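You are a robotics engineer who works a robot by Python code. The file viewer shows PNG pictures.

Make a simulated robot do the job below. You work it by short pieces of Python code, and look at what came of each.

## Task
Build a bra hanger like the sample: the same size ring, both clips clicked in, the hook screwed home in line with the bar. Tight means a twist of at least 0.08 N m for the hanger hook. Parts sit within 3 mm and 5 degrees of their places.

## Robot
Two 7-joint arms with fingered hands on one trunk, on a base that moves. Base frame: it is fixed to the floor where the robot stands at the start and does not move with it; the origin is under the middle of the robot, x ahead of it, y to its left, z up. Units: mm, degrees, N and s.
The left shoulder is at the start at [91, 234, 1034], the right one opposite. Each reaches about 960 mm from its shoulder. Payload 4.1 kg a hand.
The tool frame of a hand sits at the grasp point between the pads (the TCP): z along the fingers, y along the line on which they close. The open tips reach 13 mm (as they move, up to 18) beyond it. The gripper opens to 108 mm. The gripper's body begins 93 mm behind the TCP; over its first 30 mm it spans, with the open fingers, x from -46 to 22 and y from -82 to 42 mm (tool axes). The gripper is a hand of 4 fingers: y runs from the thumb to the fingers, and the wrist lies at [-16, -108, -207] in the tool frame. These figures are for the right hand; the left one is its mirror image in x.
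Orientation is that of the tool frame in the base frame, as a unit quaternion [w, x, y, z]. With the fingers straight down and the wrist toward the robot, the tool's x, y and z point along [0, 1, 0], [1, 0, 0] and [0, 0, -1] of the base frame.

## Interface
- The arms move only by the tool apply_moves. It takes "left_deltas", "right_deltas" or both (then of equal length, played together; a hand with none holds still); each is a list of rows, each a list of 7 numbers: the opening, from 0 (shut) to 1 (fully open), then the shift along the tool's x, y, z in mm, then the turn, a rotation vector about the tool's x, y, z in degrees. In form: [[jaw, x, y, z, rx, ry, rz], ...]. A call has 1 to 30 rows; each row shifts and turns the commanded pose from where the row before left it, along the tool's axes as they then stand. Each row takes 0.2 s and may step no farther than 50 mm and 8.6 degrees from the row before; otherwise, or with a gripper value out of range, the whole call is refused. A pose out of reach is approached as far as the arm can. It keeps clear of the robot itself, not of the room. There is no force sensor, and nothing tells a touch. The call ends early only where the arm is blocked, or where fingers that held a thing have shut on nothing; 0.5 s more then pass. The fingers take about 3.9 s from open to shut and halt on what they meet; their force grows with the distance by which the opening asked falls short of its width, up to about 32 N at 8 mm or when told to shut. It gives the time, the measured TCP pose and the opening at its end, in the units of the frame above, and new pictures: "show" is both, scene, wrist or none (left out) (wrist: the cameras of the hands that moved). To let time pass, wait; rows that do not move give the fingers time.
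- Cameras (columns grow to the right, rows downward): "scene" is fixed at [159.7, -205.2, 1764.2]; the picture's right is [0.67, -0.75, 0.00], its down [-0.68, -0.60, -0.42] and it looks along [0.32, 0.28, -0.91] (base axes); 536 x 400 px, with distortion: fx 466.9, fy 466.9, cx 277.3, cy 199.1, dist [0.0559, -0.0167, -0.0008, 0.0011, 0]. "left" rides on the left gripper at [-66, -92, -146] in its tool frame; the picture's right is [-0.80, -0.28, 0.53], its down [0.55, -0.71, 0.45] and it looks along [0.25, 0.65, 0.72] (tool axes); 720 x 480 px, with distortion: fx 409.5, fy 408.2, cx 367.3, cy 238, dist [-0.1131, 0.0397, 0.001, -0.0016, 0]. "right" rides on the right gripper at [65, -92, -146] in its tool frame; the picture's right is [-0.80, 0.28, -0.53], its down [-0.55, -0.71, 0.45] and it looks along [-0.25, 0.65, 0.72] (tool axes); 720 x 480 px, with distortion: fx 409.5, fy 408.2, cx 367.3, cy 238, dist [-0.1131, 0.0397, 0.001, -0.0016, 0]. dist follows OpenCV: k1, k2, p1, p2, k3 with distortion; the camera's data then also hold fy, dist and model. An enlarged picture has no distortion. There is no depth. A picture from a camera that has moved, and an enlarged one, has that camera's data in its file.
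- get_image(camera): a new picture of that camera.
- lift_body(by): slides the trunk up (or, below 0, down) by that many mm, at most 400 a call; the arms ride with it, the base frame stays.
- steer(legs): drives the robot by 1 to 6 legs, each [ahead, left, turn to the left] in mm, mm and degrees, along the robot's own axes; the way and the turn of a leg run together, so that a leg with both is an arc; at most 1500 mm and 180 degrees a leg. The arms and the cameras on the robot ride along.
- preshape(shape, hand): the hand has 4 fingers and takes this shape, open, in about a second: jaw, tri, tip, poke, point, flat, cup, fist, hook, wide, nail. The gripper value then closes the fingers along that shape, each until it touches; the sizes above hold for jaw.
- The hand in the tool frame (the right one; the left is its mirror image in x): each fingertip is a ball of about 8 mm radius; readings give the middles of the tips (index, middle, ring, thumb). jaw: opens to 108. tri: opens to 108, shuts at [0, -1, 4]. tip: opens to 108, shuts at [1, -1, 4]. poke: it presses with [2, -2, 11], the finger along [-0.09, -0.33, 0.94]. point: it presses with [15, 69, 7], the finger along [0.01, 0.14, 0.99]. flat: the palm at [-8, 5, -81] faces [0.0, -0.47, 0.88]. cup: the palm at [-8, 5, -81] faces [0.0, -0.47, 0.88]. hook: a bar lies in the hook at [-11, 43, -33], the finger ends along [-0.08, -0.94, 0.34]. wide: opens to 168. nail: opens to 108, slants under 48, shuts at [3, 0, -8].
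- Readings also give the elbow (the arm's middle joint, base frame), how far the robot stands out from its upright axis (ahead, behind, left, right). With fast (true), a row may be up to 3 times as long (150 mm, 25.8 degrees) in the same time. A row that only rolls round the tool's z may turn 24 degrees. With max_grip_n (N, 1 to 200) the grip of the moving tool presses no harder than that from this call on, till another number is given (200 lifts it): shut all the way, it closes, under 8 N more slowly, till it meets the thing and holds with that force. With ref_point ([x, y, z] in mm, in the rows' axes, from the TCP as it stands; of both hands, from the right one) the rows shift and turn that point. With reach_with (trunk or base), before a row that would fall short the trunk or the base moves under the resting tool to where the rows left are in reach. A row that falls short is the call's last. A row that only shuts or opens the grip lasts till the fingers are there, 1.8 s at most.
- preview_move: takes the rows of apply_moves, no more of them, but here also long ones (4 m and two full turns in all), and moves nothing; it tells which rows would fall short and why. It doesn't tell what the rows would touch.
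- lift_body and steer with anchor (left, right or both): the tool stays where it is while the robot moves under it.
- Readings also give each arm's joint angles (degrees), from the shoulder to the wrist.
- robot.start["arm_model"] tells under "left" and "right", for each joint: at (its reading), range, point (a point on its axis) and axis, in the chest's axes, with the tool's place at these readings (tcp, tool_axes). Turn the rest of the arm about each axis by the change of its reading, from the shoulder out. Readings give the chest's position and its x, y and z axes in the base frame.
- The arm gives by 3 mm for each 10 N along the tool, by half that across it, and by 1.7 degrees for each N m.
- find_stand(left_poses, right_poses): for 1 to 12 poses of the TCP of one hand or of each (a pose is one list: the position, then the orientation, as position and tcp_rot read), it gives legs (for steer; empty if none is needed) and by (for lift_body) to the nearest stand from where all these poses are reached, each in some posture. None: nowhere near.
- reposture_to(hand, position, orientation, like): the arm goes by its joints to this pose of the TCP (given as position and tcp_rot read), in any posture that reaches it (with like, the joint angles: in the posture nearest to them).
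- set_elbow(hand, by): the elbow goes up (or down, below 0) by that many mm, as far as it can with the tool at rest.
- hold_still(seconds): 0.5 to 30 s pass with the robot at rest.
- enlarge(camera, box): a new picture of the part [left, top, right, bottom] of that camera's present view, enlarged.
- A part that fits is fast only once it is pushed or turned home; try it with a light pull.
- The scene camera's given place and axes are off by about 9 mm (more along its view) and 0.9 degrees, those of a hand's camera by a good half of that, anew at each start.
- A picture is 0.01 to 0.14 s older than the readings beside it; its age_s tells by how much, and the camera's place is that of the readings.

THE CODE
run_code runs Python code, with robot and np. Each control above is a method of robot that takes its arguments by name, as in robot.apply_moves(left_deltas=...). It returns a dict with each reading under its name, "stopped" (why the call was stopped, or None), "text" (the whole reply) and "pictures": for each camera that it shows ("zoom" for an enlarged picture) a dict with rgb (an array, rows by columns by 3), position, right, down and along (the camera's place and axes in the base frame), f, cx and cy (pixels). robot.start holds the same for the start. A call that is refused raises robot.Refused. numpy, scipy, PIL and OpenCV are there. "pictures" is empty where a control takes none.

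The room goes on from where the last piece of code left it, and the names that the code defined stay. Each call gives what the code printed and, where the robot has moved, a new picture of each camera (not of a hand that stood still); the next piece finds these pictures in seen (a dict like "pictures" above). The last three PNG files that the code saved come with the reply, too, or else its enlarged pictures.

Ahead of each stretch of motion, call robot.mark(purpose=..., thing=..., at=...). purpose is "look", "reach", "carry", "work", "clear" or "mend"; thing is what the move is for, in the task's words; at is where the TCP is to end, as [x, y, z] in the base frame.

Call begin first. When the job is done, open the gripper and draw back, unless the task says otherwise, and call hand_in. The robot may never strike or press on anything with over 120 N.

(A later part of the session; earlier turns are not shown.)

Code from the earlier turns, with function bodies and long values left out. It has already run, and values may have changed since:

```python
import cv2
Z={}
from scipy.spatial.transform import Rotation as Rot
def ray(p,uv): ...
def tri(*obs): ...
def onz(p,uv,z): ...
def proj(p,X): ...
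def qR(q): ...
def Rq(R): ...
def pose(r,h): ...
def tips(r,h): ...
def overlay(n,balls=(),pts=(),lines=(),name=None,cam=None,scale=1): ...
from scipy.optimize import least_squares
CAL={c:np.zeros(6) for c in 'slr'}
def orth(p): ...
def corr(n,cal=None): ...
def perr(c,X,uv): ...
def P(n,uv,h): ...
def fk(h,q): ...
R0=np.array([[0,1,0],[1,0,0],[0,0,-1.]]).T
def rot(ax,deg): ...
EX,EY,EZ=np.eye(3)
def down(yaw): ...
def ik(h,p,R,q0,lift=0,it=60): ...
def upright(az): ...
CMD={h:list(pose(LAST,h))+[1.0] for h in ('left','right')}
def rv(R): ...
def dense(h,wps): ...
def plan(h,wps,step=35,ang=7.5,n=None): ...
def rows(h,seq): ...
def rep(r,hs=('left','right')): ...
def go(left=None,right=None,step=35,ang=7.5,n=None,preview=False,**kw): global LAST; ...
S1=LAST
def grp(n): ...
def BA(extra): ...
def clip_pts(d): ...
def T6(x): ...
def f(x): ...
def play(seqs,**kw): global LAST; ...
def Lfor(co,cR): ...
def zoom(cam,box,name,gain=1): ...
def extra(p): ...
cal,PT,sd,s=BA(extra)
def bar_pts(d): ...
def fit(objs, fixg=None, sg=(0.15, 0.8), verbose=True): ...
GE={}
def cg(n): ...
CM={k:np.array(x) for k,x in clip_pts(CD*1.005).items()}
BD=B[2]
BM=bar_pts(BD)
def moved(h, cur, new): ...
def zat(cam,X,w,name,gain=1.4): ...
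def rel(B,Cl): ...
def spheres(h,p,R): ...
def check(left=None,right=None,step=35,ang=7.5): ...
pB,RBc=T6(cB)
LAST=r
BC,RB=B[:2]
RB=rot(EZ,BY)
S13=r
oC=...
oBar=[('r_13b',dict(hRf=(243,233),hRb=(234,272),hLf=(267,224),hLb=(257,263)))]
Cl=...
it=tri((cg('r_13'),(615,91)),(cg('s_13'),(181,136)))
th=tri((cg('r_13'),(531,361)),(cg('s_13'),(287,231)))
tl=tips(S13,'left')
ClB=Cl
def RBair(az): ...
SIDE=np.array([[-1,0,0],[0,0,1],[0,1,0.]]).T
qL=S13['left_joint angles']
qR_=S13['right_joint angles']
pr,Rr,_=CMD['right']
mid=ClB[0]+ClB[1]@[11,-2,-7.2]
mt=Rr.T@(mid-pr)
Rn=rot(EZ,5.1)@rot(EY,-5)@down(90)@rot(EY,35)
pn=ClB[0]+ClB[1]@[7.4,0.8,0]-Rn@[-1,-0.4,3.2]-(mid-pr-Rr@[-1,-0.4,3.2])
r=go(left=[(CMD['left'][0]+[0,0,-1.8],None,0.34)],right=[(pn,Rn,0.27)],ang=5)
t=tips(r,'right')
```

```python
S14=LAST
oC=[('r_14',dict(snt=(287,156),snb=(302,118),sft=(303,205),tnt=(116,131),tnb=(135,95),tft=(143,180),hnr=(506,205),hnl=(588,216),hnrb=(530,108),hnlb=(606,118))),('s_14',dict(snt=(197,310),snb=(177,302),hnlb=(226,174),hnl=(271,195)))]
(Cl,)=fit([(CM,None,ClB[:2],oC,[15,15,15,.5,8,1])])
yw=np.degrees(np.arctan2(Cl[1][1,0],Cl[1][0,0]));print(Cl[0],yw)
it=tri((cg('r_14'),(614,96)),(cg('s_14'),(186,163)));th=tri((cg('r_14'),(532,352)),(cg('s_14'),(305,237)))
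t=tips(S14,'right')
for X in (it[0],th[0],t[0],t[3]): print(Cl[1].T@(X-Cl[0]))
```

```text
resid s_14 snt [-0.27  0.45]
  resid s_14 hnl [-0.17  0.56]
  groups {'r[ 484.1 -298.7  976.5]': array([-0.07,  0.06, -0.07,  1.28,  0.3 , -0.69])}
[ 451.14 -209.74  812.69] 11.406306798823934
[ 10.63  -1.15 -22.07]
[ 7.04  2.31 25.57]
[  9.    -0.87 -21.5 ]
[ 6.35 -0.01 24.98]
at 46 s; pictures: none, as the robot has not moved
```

```python
p=robot.enlarge(camera='right',box=[170,250,410,410])['pictures']['zoom']
dif=np.abs(cv2.GaussianBlur(p['rgb'],(5,5),0).astype(int)-cv2.GaussianBlur(Z['r_14']['rgb'],(5,5),0))[80:300,100:620].max();print('picture change',dif)
assert dif<25
pr,Rr,_=CMD['right'];D=rot(EZ,5.5)
pn=Cl[0]+Cl[1]@[7.1,0,0]+D@(pr-(Cl[0]+Cl[1]@[8.3,0,1.7]));Rn=D@Rr
r=play({'right':[(pn,Rn,0.27),(pn,Rn,0.27),(pn,Rn,0.27),(pn,Rn,0),(pn,Rn,0)]},max_grip_n=20)
pl,Rl,_=CMD['left']
robot.mark(purpose='reach',thing='bar',at=[float(x) for x in pl])
r=play({'left':[(pl,Rl,0),(pl,Rl,0)]},max_grip_n=200);S15=r
zoom('right',[170,250,410,410],'r_15',1.4)
zoom('scene',[330,255,420,322],'s_15',1.2)
zoom('right',[330,0,600,180],'r_15b',1.3)
```

```text
picture change 8
t 48.0 stopped None
right [ 459.6 -208.7  816.8] err [-1.07 -0.47  1.61] [0.04 0.06 0.21] w 10.5 tips [[1.2, 13.6, 3.7], [-9.1, -4.7, -59.4], [-27.2, -7.4, -67.2], [0.7, -13.2, 3.5]] q [67.2, 41.6, -126.8, 66.3, -14.9, 57.6, 77.2] el [416.6, -410.2, 1249.9]
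t 49.7 stopped None
left [448.8 130.4 813.1] err [-1.82  0.64 -0.1 ] [-0.17  0.3  -0.1 ] w 17.3 tips [[-10.7, 15.9, 4.3], [9.3, 15.9, 3.4], [27.7, 15.2, -0.2], [0.5, -20.2, 3.5]] q [5.4, 35.9, -52.5, 117.7, 5.2, -58.9, 34.8] el [125.0, 443.4, 1023.8]
at 50 s; pictures: scene, right, left, r_15.png, s_15.png, r_15b.png
```

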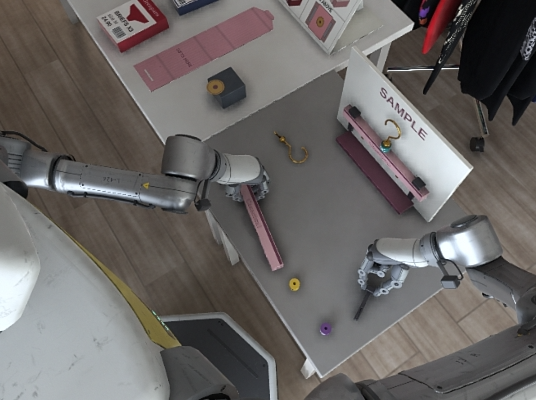

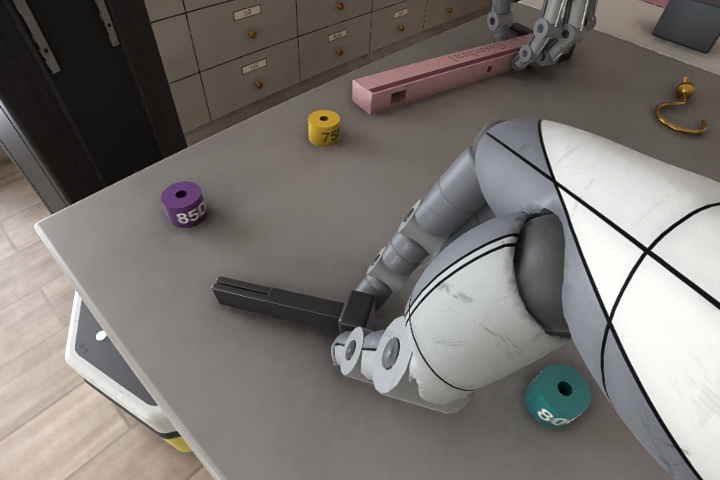

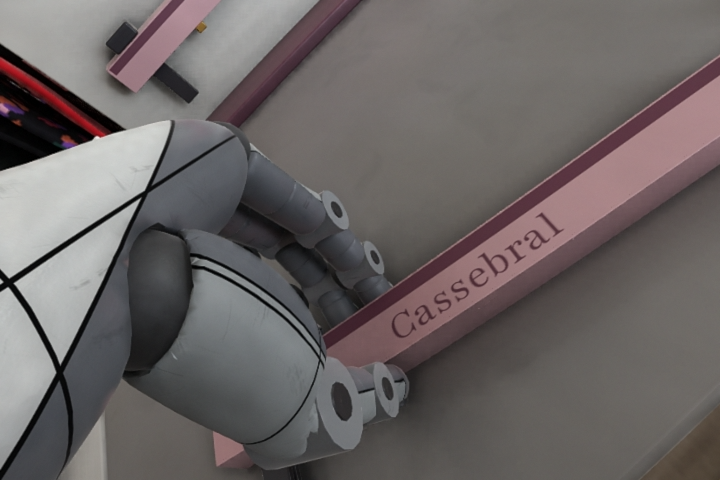

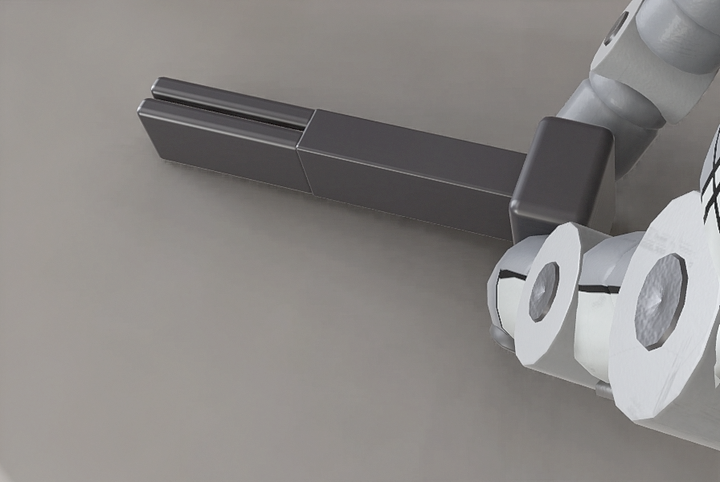

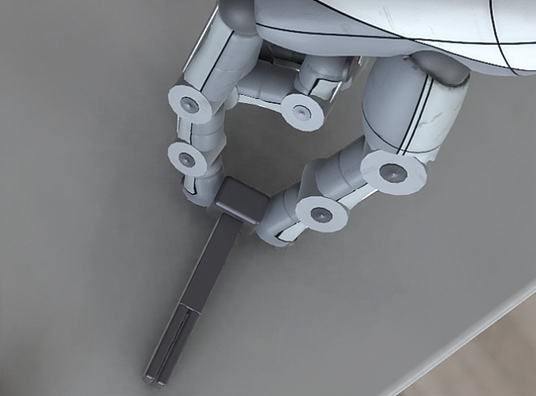

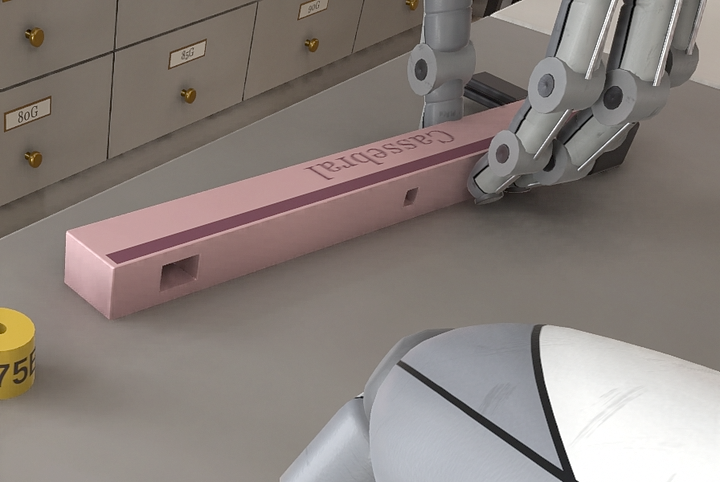

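```python
zoom('right',[498,355,618,435],'r_15ring',1.2)
def inhand(h,X): 
    p,R,_=CMD[h];return R.T@(X[0]-p),R.T@X[1]
def held(h,Y):
    p,R,_=CMD[h];return p+R@Y[0],R@Y[1]
def mid_R(Ra,Rb,f): return Ra@Rot.from_rotvec(np.radians(rv(Ra.T@Rb))*f).as_matrix()
RBa=RBair(-30);BCa=np.array([466,238,1000.])
pL2,RL2=moved('left',(BC,RB),(BCa,RBa))
Rc2=RBa
print('tool z of right at target',(Rc2@Cl[1].T@CMD['right'][1])[:,2])
Rc2=RBa@rot(EX,180)
pR2,RR2=moved('right',Cl,(BCa+RBa@[12.9+63.8+15,-108,0],Rc2));print(RR2[:,2],pR2,pL2)
pl,Rl,_=CMD['left'];pr,Rr,_=CMD['right']
wl=[(pl+[0,3,35],Rl,None),(pl+(pL2-pl)*[.55,.6,.72],mid_R(Rl,RL2,.5),None),(pL2,RL2,None)]
wr=[(pr+[0,0,40],Rr,None),(pr+(pR2-pr)*[.4,.4,.8],mid_R(Rr,RR2,.55),None),(pR2,RR2,None)]
check(wl,wr,30,6);go(left=wl,right=wr,step=30,ang=6,preview=True)
```

```text
tool z of right at target [-0.4  -0.72 -0.57]
[ 0.4   0.72 -0.57] [ 411.53  142.81 1101.51] [ 486.23  281.75 1001.5 ]
hands, marginL,R, boardL,R, tableL,R
[[243 245 248 251 253 256 258 259 257 255 250 245 239 230 221 207 193 180 168 156 143]
 [ 23  21  19  18  17  16  17  18  20  22  25  28  31  34  37  40  42  45  45  45  44]
 [ 28  33  39  44  48  51  53  48  44  40  37  34  32  31  30  30  30  30  31  32  33]
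 [242 242 245 249 252 257 261 266 272 278 280 283 286 289 292 295 298 301 303 305 308]
 [ 57  57  62  67  77  89 106 125 146 166 184 200 213 226 238 248 257 264 263 261 257]
 [ 39  55  67  76  85  94 102 110 116 122 127 132 137 126 111  98  85  74  63  53  43]
 [ 32  49  69  91 112 134 156 178 200 220 237 250 261 271 280 287 292 297 300 302 301]]
21 every row is in reach
left fingertips at the last pose, as now bent (base frame): [[483.0, 271.0, 1017.0], [493.0, 287.0, 1018.0], [498.0, 305.0, 1018.0], [489.0, 282.0, 982.0]]
right fingertips at the last pose, as now bent (base frame): [[400.0, 152.0, 1098.0], [390.0, 101.0, 1145.0], [393.0, 104.0, 1164.0], [425.0, 138.0, 1099.0]]
at 50 s; pictures: scene, r_15ring.png
```

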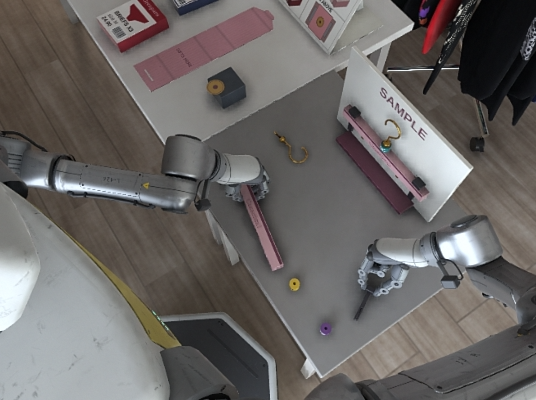

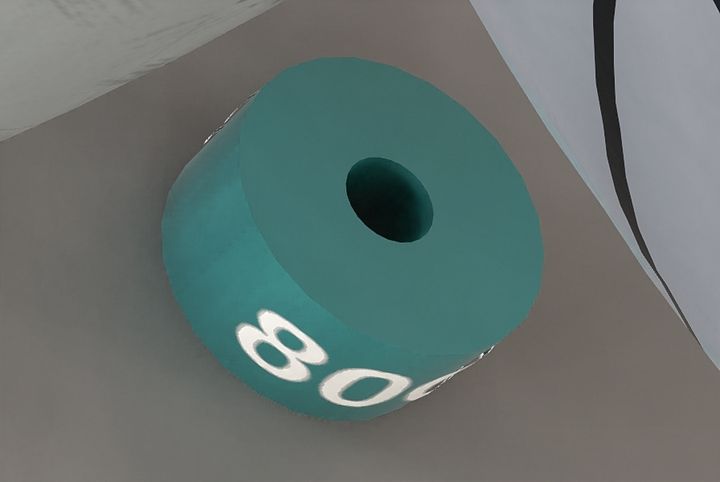

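```python
YB=inhand('left',(BC,RB));YC=inhand('right',Cl)
robot.mark(purpose='carry',thing='second clip and bar',at=[float(x) for x in pR2])
r=go(left=wl,right=wr,step=30,ang=6);S16=r
X=BCa+RBa@[25,-108,0]
zat('right',X,210,'r_16');zat('left',X,210,'l_16');zat('scene',X+[20,40,0],130,'s_16',1.2)
```

```text
t 55.2 stopped None
left [ 485.5  283.2 1001.1] err [-0.73  1.45 -0.4 ] [-0.14  0.19  0.21] w 18.3 tips [[-3.0, 16.5, 3.7], [9.9, 15.9, 3.8], [27.0, 14.1, -0.7], [0.5, -20.2, 3.5]] q [-15.4, 24.5, -14.4, 93.3, 0.4, 57.8, 20.9] el [-6.3, 391.3, 996.0]
right [ 411.1  141.4 1102.4] err [-0.43 -1.41  0.89] [-0.03  0.17 -0.  ] w 10.2 tips [[1.2, 13.6, 3.7], [-8.2, -3.1, -64.1], [-26.8, -4.3, -70.6], [0.1, -14.1, 3.2]] q [76.6, 40.2, -96.2, 114.9, -45.7, 10.1, 47.7] el [448.1, -378.7, 1313.4]
at 55 s; pictures: scene, right, left, r_16.png, l_16.png, s_16.png
```

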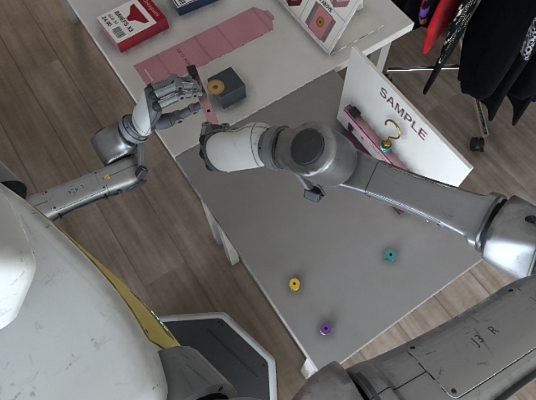

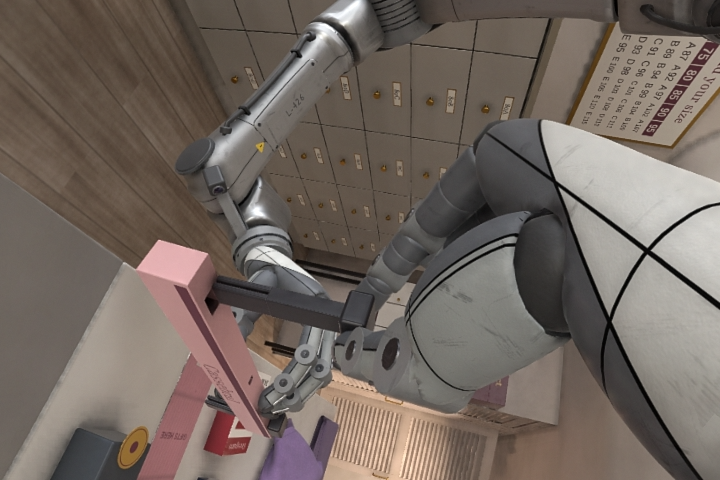

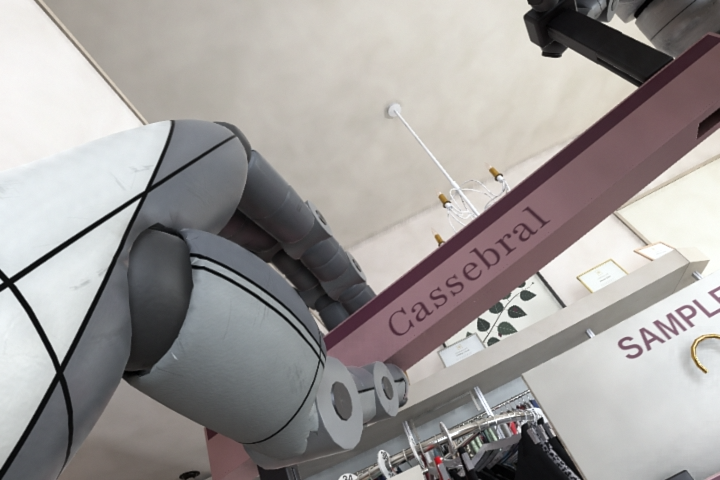

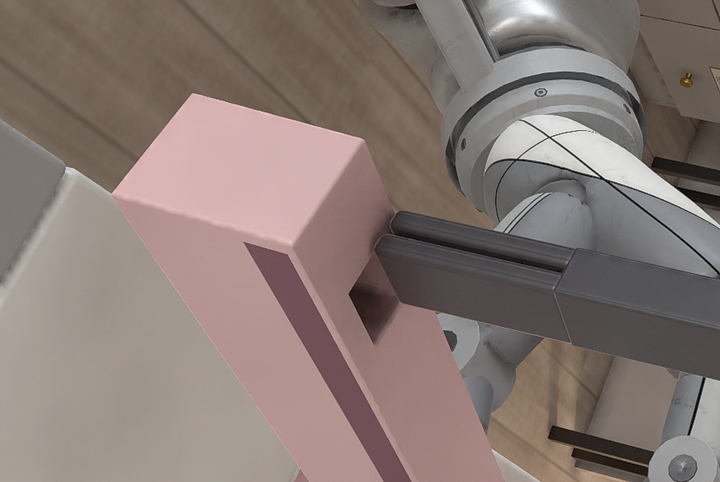

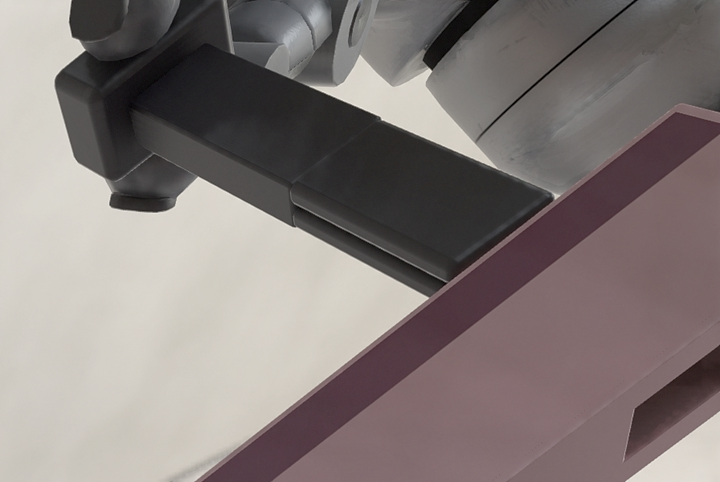

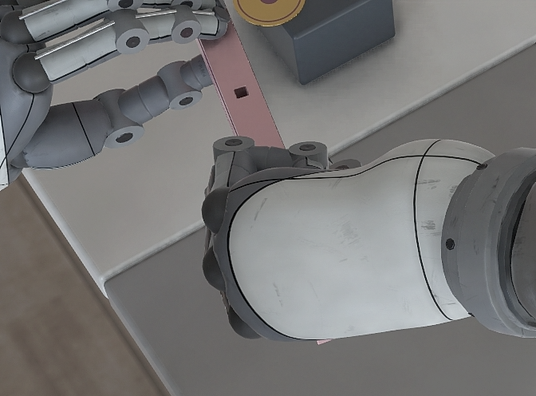

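```python
zoom('right',[175,340,340,450],'r_16b',1.2)
zoom('left',[370,190,610,350],'l_16b',1.3)
zoom('scene',[150,50,240,117],'s_16b',1.2)
```

```text
at 55 s; pictures: r_16b.png, l_16b.png, s_16b.png
```

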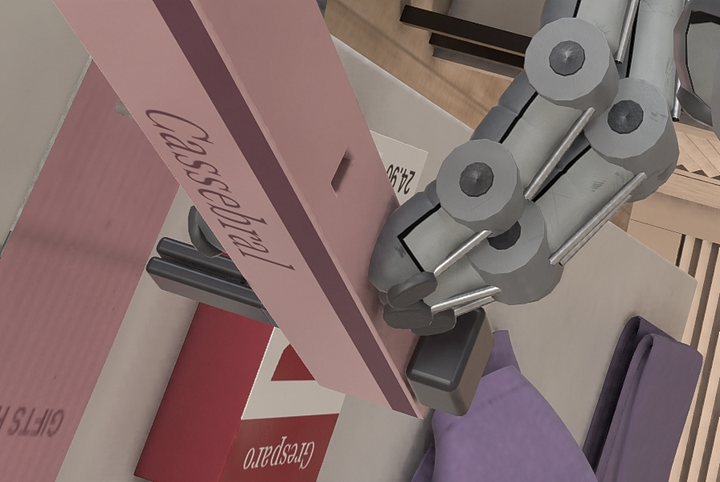

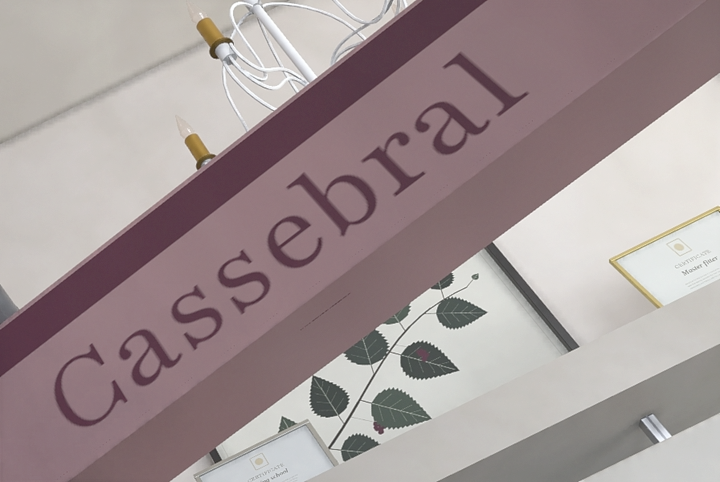

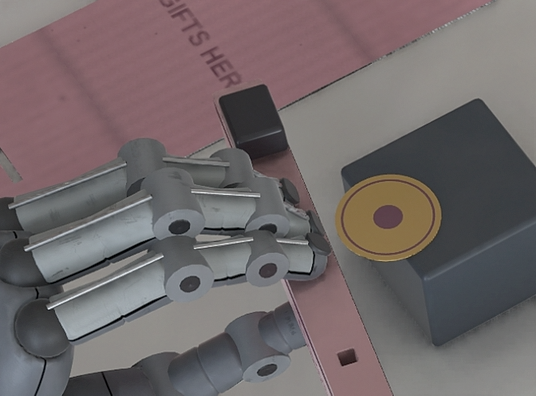

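```python
for k in ('stLt','stLb','stRt','stRb'): BM['B'+k]=BM[k]*[1,1,-1]
for k in ('hLf','hLb','hRf','hRb'): BM[k]=np.array([BM[k][0],np.sign(BM[k][1])*2.9,np.sign(BM[k][2])*2.9])
BM['hc']=np.array([BD[1]/2,0,0])
CM['sfb']=CM['sft']*[1,1,-1];CM['tfb']=CM['tft']*[1,1,-1]
oBar=[('r_16',dict(Rbb=(111,195),Rfb=(193,92),Rft=(364,139),Rbt=(294,249),BstRt=(288,254),BstRb=(243,241),slRbto=(348,293),slRbti=(375,346))),
('r_16b',dict(hRb=(330,181),hRf=(348,150),hLf=(354,163),hLb=(335,194),BstLt=(417,418),BstLb=(391,409))),
('l_16',dict(stRt=(678,111),slRfbi=(635,407),slRbbi=(623,461))),
('s_16b',dict(hLf=(337,352),hLb=(354,348),hRf=(341,368),hRb=(357,363)))]
oC=[('r_16',dict(snt=(555,290),snb=(577,248),sft=(572,343),tnt=(372,246),tnb=(394,209),tft=(402,304))),('l_16',dict(snb=(381,119),sfb=(289,183),sft=(293,226)))]
(B,Cl)=fit([(BM,None,held('left',YB),oBar,[9,9,9,5,5,5]),(CM,None,held('right',YC),oC,[9,9,9,5,5,5])])
rel(B,(Cl[0],Cl[1]@rot(EX,180)));print('bar vs planned',RBa.T@(B[0]-BCa),rv(RBa.T@B[1]))
```

```text
resid s_16b hLf [-0.18  0.69]
  resid s_16b hRf [ 0.21 -0.46]
  resid s_16b hRb [ 0.44 -0.57]
  resid r_16 tnb [ 0.52 -0.  ]
  groups {'l[329.6 300.6 907.4]': array([ 0.09, -0.06, -0.16, -0.63, -0.78, -0.4 ]), 'r[ 414.2  -41.3 1131.9]': array([ 0.09, -0.  ,  0.02, -0.74, -0.36, -0.04])}
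bar [ 468.21  239.32 1004.68] [-25.23 -87.01 -17.13]
clip in bar [  77.62 -117.63    5.59] [-2.14 -0.15 -5.83] tip [  14.14 -111.15    5.31]
bar vs planned [ 4.68  2.25 -1.25] [ 2.9  -0.28  5.24]
at 55 s; pictures: none, as the robot has not moved
```

```python
YB=inhand('left',B);YC=inhand('right',Cl)
RBa=RBair(-28);BCa=B[0].copy()
pL2,RL2=moved('left',B,(BCa,RBa));pR2,RR2=moved('right',Cl,(BCa+RBa@[12.9+63.8+5,-108,0],RBa@rot(EX,180)))
print(pL2-CMD['left'][0],pR2-CMD['right'][0])
r=go(left=[(pL2,RL2,None)],right=[(pR2,RR2,None)],step=5,ang=2);S17=r
X=BCa+RBa@[25,-108,0]
zat('right',X,210,'r_17');zat('left',X,210,'l_17');zat('right',BCa+RBa@[12,40,0],165,'r_17b',1.2)
```

```text
[ 0.71 -0.2   4.23] [ 4.71 -0.02 -6.31]
t 56.5 stopped None
left [ 486.9  283.3 1005.4] err [-0.04  1.76 -0.33] [-0.22  0.04 -0.19] w 17.1 tips [[-8.9, 16.2, 3.9], [9.9, 15.9, 3.8], [26.1, 15.6, -0.2], [0.5, -20.2, 3.5]] q [-14.3, 26.7, -14.6, 92.6, -1.8, 59.4, 19.7] el [0.8, 404.4, 1004.5]
right [ 415.4  143.9 1093.4] err [-0.84  1.1  -1.8 ] [-0.22 -0.18 -0.21] w 10.2 tips [[1.2, 13.6, 3.7], [-8.2, -3.1, -64.1], [-26.8, -4.3, -70.6], [0.1, -14.1, 3.2]] q [75.0, 39.6, -95.0, 112.8, -45.0, 13.0, 46.1] el [445.6, -374.5, 1302.1]
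at 57 s; pictures: scene, right, left, r_17.png, l_17.png, r_17b.png
```

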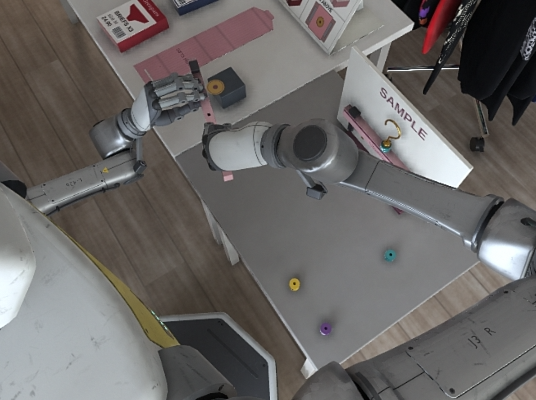

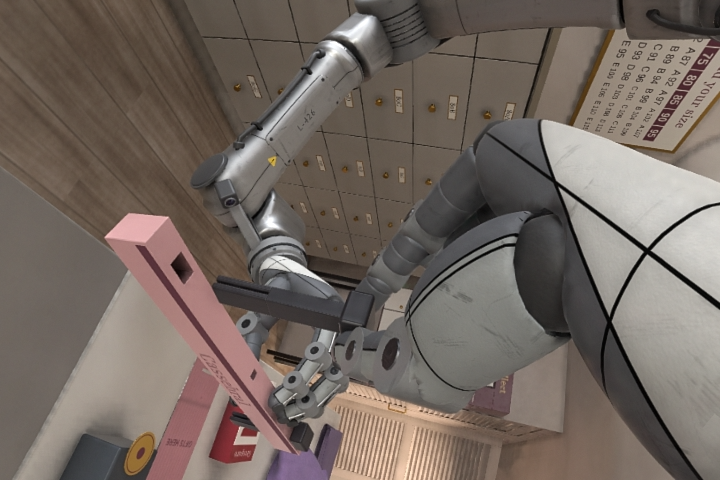

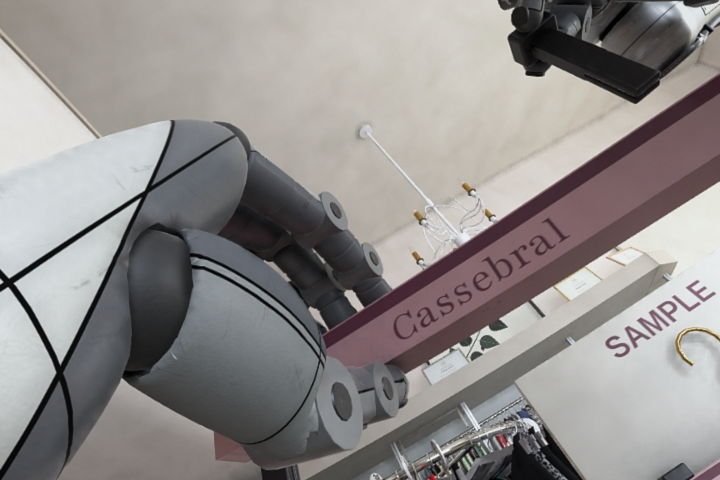

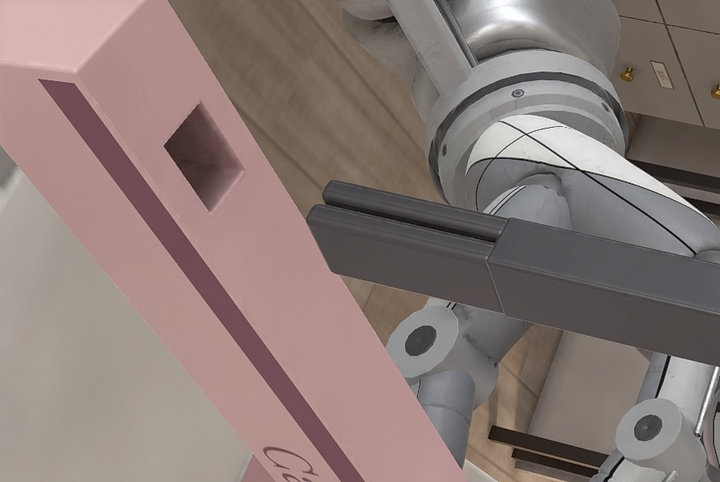

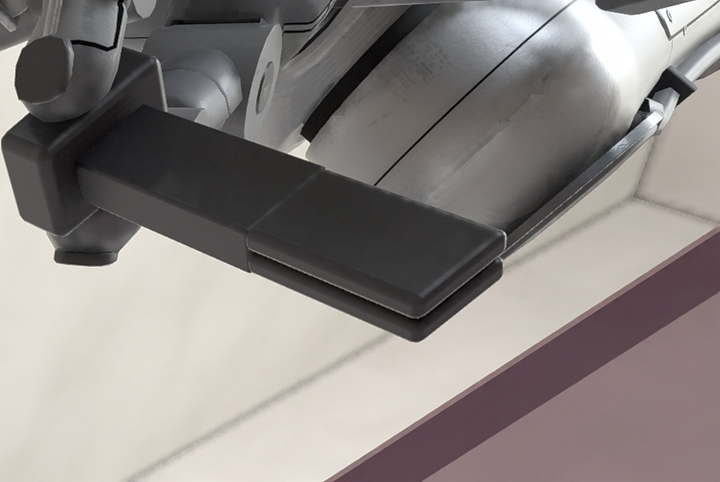

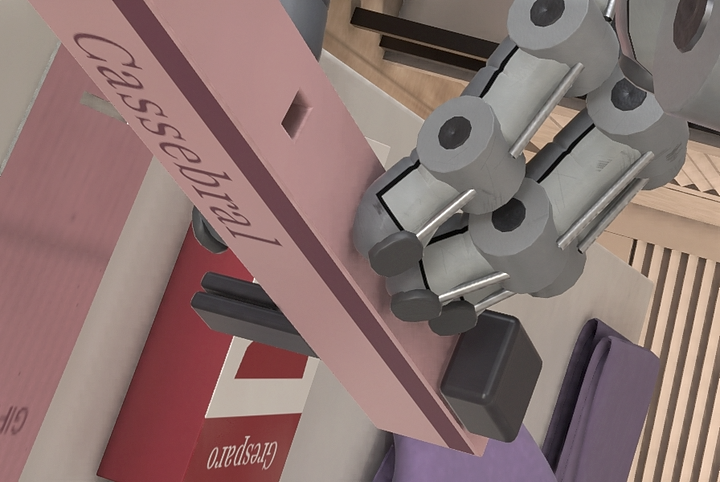

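```python
def edgepos():
    im=robot.get_image(camera='left')['pictures']['left']['rgb'].astype(float)
    col=im[100:200,680].mean(1);return 100+int(np.argmin(np.diff(col)))
print(edgepos())
for i in range(3):
    r=robot.hold_still(seconds=0.6);LAST=r;print(r['time_s'],r['left_fingertips'],r['left_width'],edgepos())
```

```text
100
57.1 [[-8.9, 16.2, 3.9], [9.9, 15.9, 3.8], [26.1, 15.6, -0.2], [0.5, -20.2, 3.5]] 17.1 100
57.7 [[-8.9, 16.2, 3.9], [9.9, 15.9, 3.8], [27.4, 15.9, -0.7], [0.5, -20.2, 3.5]] 17.1 101
58.3 [[-8.9, 16.2, 3.9], [9.9, 15.9, 3.8], [27.4, 15.9, -0.7], [0.5, -20.2, 3.5]] 17.1 100
at 58 s; pictures: scene
```

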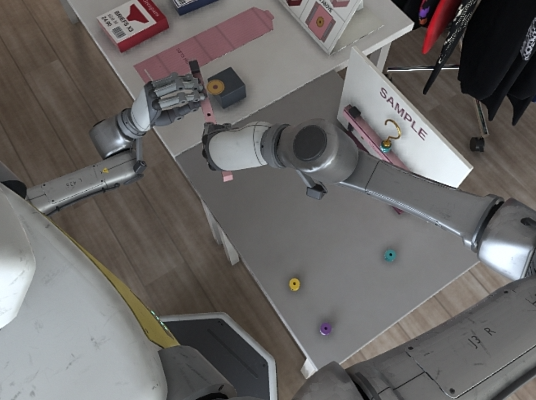

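```python
zoom('right',[90,200,300,340],'r_18',1.4);zat('left',X,210,'l_18');zat('right',BCa+RBa@[12,40,0],165,'r_18b',1.2)
```

```text
at 58 s; pictures: r_18.png, l_18.png, r_18b.png
```

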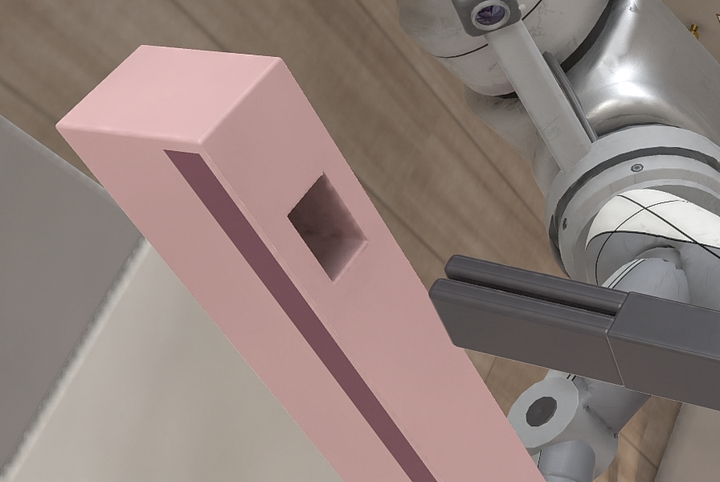

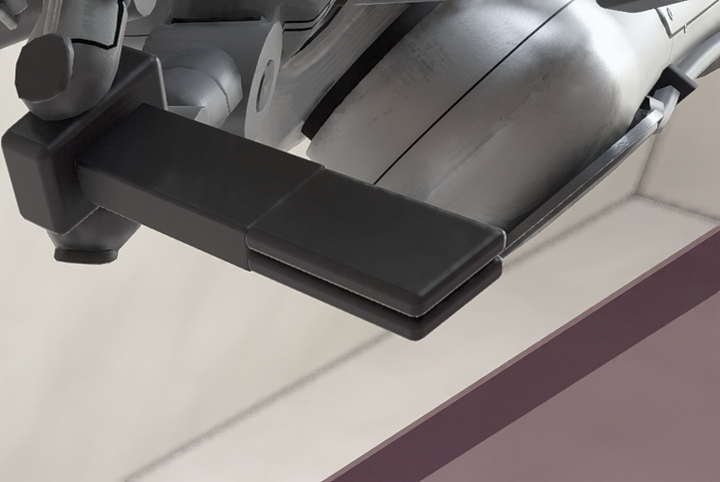

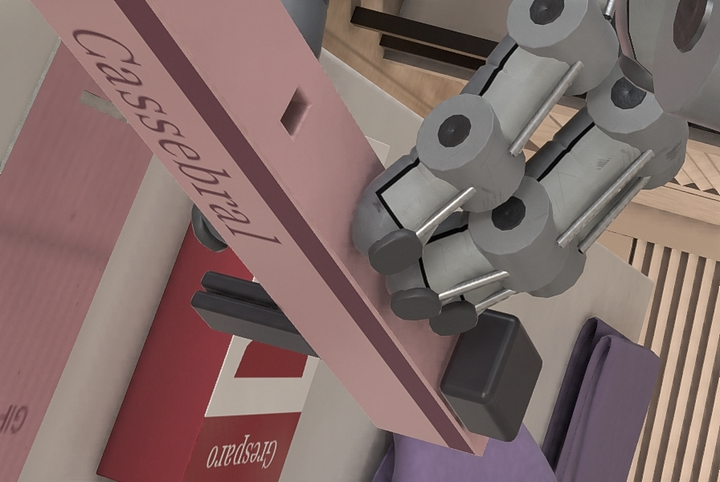

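```python
zoom('scene',[160,55,250,122],'s_18b',1.2);zoom('scene',[180,130,270,197],'s_18',1.2);zoom('left',[290,170,620,390],'l_18b',1.3)
```

```text
at 58 s; pictures: s_18b.png, s_18.png, l_18b.png
```

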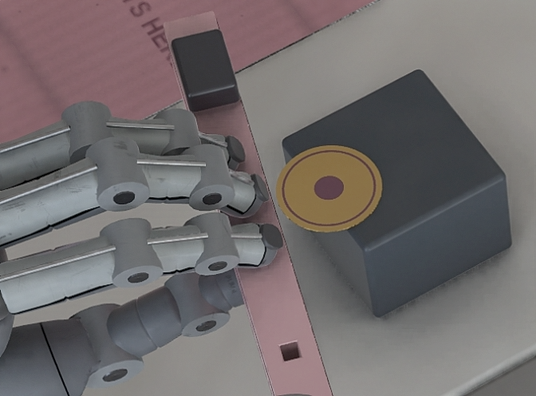

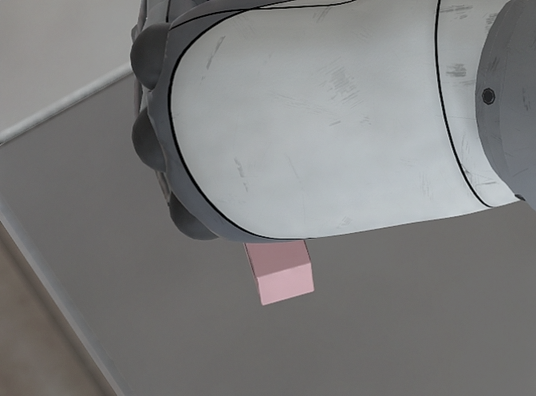

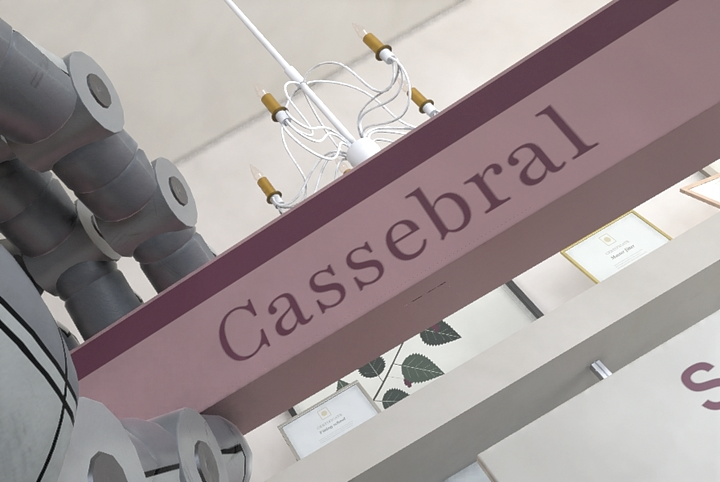

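```python
oBar=[('r_18',dict(Rbb=(54,126),Rfb=(141,44),Rft=(281,56),Rbt=(203,147),BstRt=(200,153),BstRb=(162,149),slRbto=(287,215),slRbti=(333,285),slRfto=(325,170),slRfti=(370,241))),
('r_18b',dict(hRb=(279,123),hRf=(300,86),hLf=(312,104),hLb=(293,139),BstLt=(474,454),BstLb=(449,447))),
('s_18b',dict(hc=(290,351),Lft=(166,22),Lbt=(214,11))),('s_18',dict(Rfb=(262,306),Rbb=(314,291),Rft=(255,277),Rbt=(310,262)))]
oC=[('r_18',dict(snt=(607,334),snb=(629,292),sft=(624,386),tnt=(427,290),tnb=(449,253),tft=(456,347))),('l_18',dict(snb=(324,167),sfb=(245,231),sft=(249,270),tnb=(507,231),tft=(419,343),tnt=(503,280)))]
(B,Cl)=fit([(BM,None,held('left',YB),oBar,[9,9,9,9,9,9]),(CM,None,held('right',YC),oC,[9,9,9,2,2,2])])
rel(B,(Cl[0],Cl[1]@rot(EX,180)));print('bar vs planned',RBa.T@(B[0]-BCa),rv(RBa.T@B[1]))
Y=inhand('left',B);print('in hand now',Y[0],rv(Y[1]@R0),'before',YB[0],rv(YB[1]@R0))
print([B[1].T@(x-B[0]) for x in tips(LAST,'left')])
```

```text
resid r_18 Rbt [-0.52 -0.29]
  resid r_18b hRb [ 0.44 -0.5 ]
  resid r_18b hLf [-0.43  0.22]
  resid s_18b Lft [-1.13  0.61]
  resid s_18 Rfb [-0.5 -0.4]
  resid s_18 Rbb [ 0.16 -0.44]
  resid r_18 tft [-0.37 -0.28]
  resid l_18 tft [-0.42  0.19]
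  resid l_18 tnt [ 0.12 -0.51]
  groups {'l[335.2 312.8 905.8]': array([ 0.14, -0.05, -0.11, -1.  , -1.35, -0.25]), 'r[ 422.1  -37.4 1124.5]': array([-0.44, -0.04,  0.08, -1.07, -2.14, -1.04])}
bar [466.54 239.12 997.62] [-18.66 -89.28 -29.8 ]
clip in bar [ 98.25 -92.72  -4.4 ] [ 2.63 -0.23  7.67] tip [  35.02 -101.22   -4.85]
bar vs planned [-7.07 -0.96  1.38] [-2.83 -0.03 -7.22]
in hand now [-47.55  -1.45   4.33] [-0.25  0.09 -0.82] before [-45.54   5.41   5.6 ] [-0.2   2.91 -8.04]
[array([17.84, 39.68,  1.42]), array([17.77, 58.48,  1.41]), array([17.98, 76.  ,  5.81]), array([-18.44,  49.51,   1.83])]
at 58 s; pictures: none, as the robot has not moved
```

```python
YB=inhand('left',B);YC=inhand('right',Cl)
pR2,RR2=moved('right',Cl,(B[0]+B[1]@[12.9+63.8+3,-108,0],B[1]@rot(EX,180)))
r=go(right=[(pR2,RR2,None)],step=10,ang=3);S19=r
zoom('right',[125,220,335,360],'r_19',1.4);zoom('left',[540,40,720,160],'l_19',1.6)
```

```text
t 59.6 stopped None
right [ 405.3  132.4 1073.3] err [ 0.38 -0.34 -0.92] [-0.27 -0.06 -0.2 ] w 10.2 tips [[1.2, 13.6, 3.7], [-8.2, -3.1, -64.1], [-26.8, -4.3, -70.6], [0.1, -14.1, 3.2]] q [64.3, 41.1, -92.0, 115.2, -49.9, 8.0, 38.8] el [416.1, -403.6, 1242.4]
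at 60 s; pictures: scene, right, r_19.png, l_19.png
```

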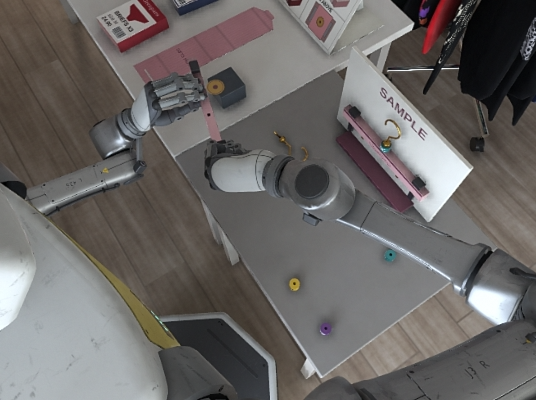

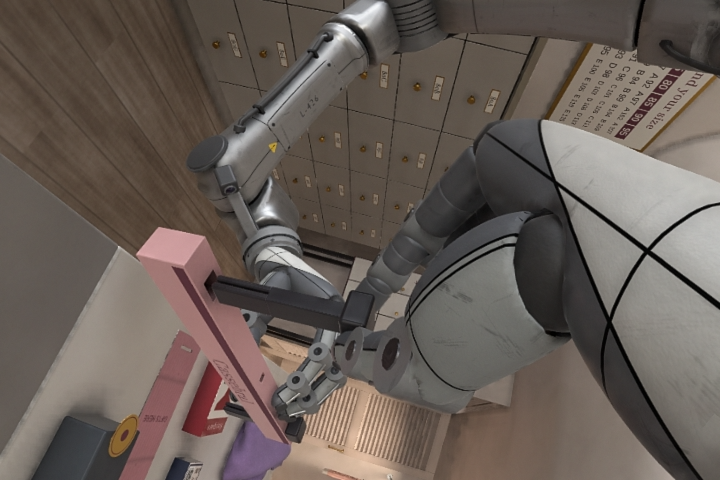

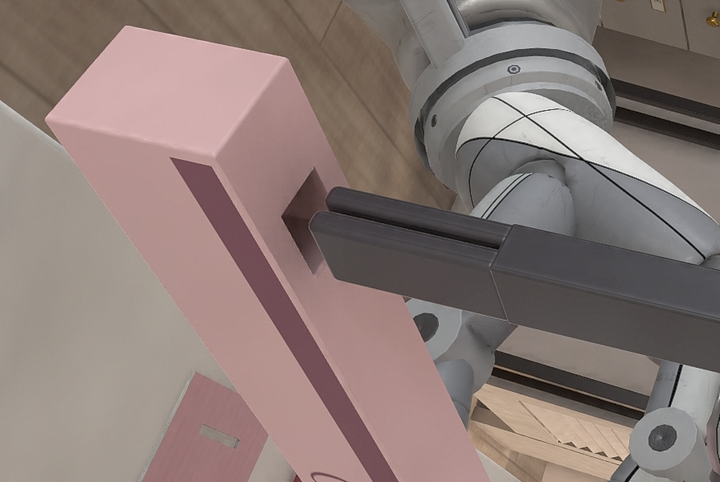

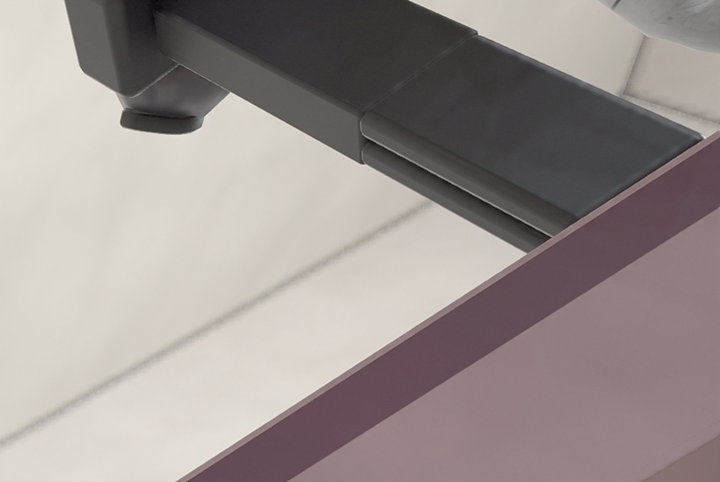

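```python
def lerr(c,A,Bp,uv):
    o,d=ray(c,uv);n=np.cross(d,Bp-A);return (A-o)@n/np.linalg.norm(n)
def fit(objs,fixg=None,sg=(.15,.8),verbose=True):
    gs=sorted({grp(n) for o in objs for n,d in o[3]}-{None,fixg})
    x0=np.concatenate([np.r_[np.zeros(6),o[1] if o[1] is not None else []] for o in objs]+[np.zeros(6*len(gs))])
    def un(x):
        out=[];i=0
        for o in objs:
            k=len(o[1]) if o[1] is not None else 0
            p0,Rr=o[2][:2];out.append((p0+Rr@x[i:i+3],Rr@Rot.from_rotvec(np.radians(x[i+3:i+6])).as_matrix(),x[i+6:i+6+k],x[i:i+6]));i+=6+k
        return out,{g:x[i+6*j:i+6*j+6] for j,g in enumerate(gs)}
    def f(x,show=False):
        out,ge=un(x);res=[]
        for o,(p,R,d,dx) in zip(objs,out):
            m=o[0](d) if callable(o[0]) else o[0]
            for n,ob in o[3]:
                c=corr(n,{n[0]:CAL[n[0]]+ge.get(grp(n),0)})
                for k,uv in ob.items():
                    if isinstance(k,tuple): e=np.array([lerr(c,p+R@m[k[0]],p+R@m[k[1]],w) for w in uv])
                    else: e=perr(c,p+R@m[k],uv)
                    res+=list(e/(.3 if n[0]=='s' else .2))
                    if show and np.abs(e).max()>.45: print('  resid',n,k,e)
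            res+=list(dx/np.array(o[4]))
        for g in gs: res+=list(ge[g]/np.repeat(sg,3))
        return np.array(res)
    s=least_squares(f,x0,loss='soft_l1',f_scale=2);f(s.x,verbose);out,ge=un(s.x);GE.update(ge)
    if verbose: print('  groups',ge)
    return [o[:3] for o in out]
oBar=[('r_19',dict(Rbb=(44,119),Rfb=(126,25),Rft=(289,57),Rbt=(217,160),BstRt=(213,166),BstRb=(169,156),slRbto=(280,216),slRbti=(313,276),slRfto=(315,165))),
('l_19',{('stLt','stRt'):[(190,482),(720,138)],('stLb','stRb'):[(287,482),(720,196)]}),
('s_18b',dict(hc=(290,351),Lbt=(214,11))),('s_18',dict(Rfb=(262,306),Rbb=(314,291),Rft=(255,277),Rbt=(310,262)))]
oC=[('r_19',dict(snt=(490,266),snb=(512,225),sft=(508,320),tnt=(307,222),tnb=(330,185),tft=(336,280))),('l_19',dict(snb=(478,31),sfb=(359,115),sft=(361,164),tnb=(705,134)))]
(B,Cl)=fit([(BM,None,held('left',YB),oBar,[3,3,3,.5,.5,.5]),(CM,None,held('right',YC),oC,[3,3,3,.5,.5,.5])])
rel(B,(Cl[0],Cl[1]@rot(EX,180)))
```

```text
resid l_19 ('stLb', 'stRb') [-0.   0.7]
  resid s_18 Rfb [-0.54 -0.38]
  groups {'l[335.2 312.6 905.9]': array([ 0.18, -0.08, -0.02, -0.84, -1.32, -0.45]), 'r[ 401.9  -49.7 1082.3]': array([ 0.02, -0.08,  0.01, -0.79, -0.89, -2.09])}
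bar [466.61 239.47 996.94] [-18.73 -89.47 -29.74]
clip in bar [  80.97 -109.16   -1.79] [-0.36  0.47 -0.22] tip [  17.18 -108.91   -1.26]
at 60 s; pictures: none, as the robot has not moved
```

```python
def onplane(c,uv,Bp,ax,val):
    o,d=ray(c,uv);o=Bp[1].T@(o-Bp[0]);d=Bp[1].T@d;return o+d*(val-o[ax])/d[ax]
B5=(np.array([431.07,87.38,808.11]),rot(EZ,-23.49));B16=(np.array([468.21,239.32,1004.68]),Rot.from_rotvec(np.radians([-25.23,-87.01,-17.13])).as_matrix())
t1=onplane(cg('l_5m'),(349,181),B5,2,9.25);t2=onplane(cg('l_16b'),(528,92),B16,2,9.25);t3=onplane(cg('s_barM'),(266,246),B5,2,9.25);print(t1,t2,t3)
BM['tl']=(t1+t2)/2
zoom('left',[520,60,720,260],'l_19b',1.5)
print(proj(cg('l_19b'),B[0]+B[1]@BM['tl']))
zoom('right',[165,250,285,330],'r_19z',1.5)
```

```text
[ -8.74 -36.44   9.25] [ -9.07 -36.04   9.25] [ -9.06 -36.49   9.25]
[[305.09 426.44]]
at 60 s; pictures: l_19b.png, r_19z.png
```

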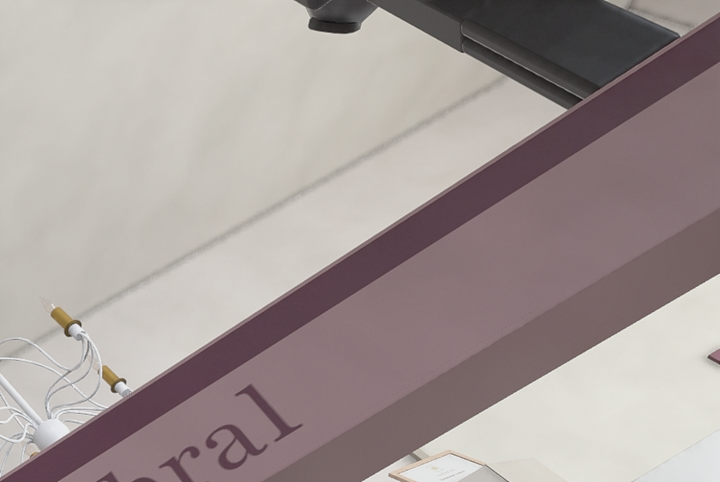

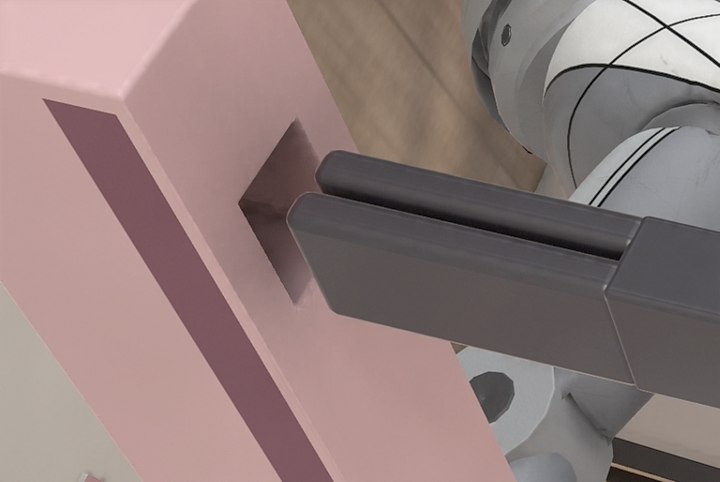

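```python
oBar.append(('l_19b',{'tl':(303,424),('Lbb','Rbb'):[(720,273),(480,414)],('stLb','stRb'):[(55,482)]}))
(B,Cl)=fit([(BM,None,held('left',YB),oBar,[3,3,3,.5,.5,.5]),(CM,None,held('right',YC),oC,[3,3,3,.5,.5,.5])])
rel(B,(Cl[0],Cl[1]@rot(EX,180)))
pa,Ra=moved('right',Cl,(B[0]+B[1]@[12.9+63.8+3,-108,-0.1],B[1]@rot(EX,180)));u=B[1][:,0]
robot.mark(purpose='work',thing='second clip',at=[float(x) for x in pa-67*u])
r=play({'right':[(pa-d*u,Ra,0) for d in (0,1.5,3.5,6,10,14)]});S20=r
print(r['left_fingertips'])
zoom('right',[145,220,355,360],'r_20',1.4);zoom('left',[540,40,720,160],'l_20',1.6)
```

```text
resid l_19 ('stLb', 'stRb') [-0.15  0.67]
  resid s_18 Rfb [-0.55 -0.37]
  groups {'l[335.2 312.6 905.9]': array([ 0.15, -0.08, -0.11, -0.7 , -1.1 , -0.52]), 'r[ 401.9  -49.7 1082.3]': array([ 0.02, -0.07,  0.01, -0.89, -0.89, -2.14])}
bar [466.6  239.49 996.99] [-18.62 -89.38 -29.8 ]
clip in bar [  80.96 -109.01   -1.63] [-0.39  0.36 -0.12] tip [  17.16 -108.88   -1.23]
t 61.3 stopped None
right [ 403.8  138.  1059.1] err [-1.26  1.9  -0.12] [-0.38 -0.04 -0.09] w 10.2 tips [[1.2, 13.6, 3.7], [-8.2, -3.1, -64.1], [-26.8, -4.3, -70.6], [0.1, -14.1, 3.2]] q [63.0, 39.7, -92.1, 113.4, -50.3, 8.7, 37.5] el [413.7, -399.5, 1233.0]
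[[-8.9, 16.2, 3.9], [9.9, 15.9, 3.8], [27.4, 15.9, -0.7], [0.5, -20.2, 3.5]]
at 61 s; pictures: scene, right, r_20.png, l_20.png
```

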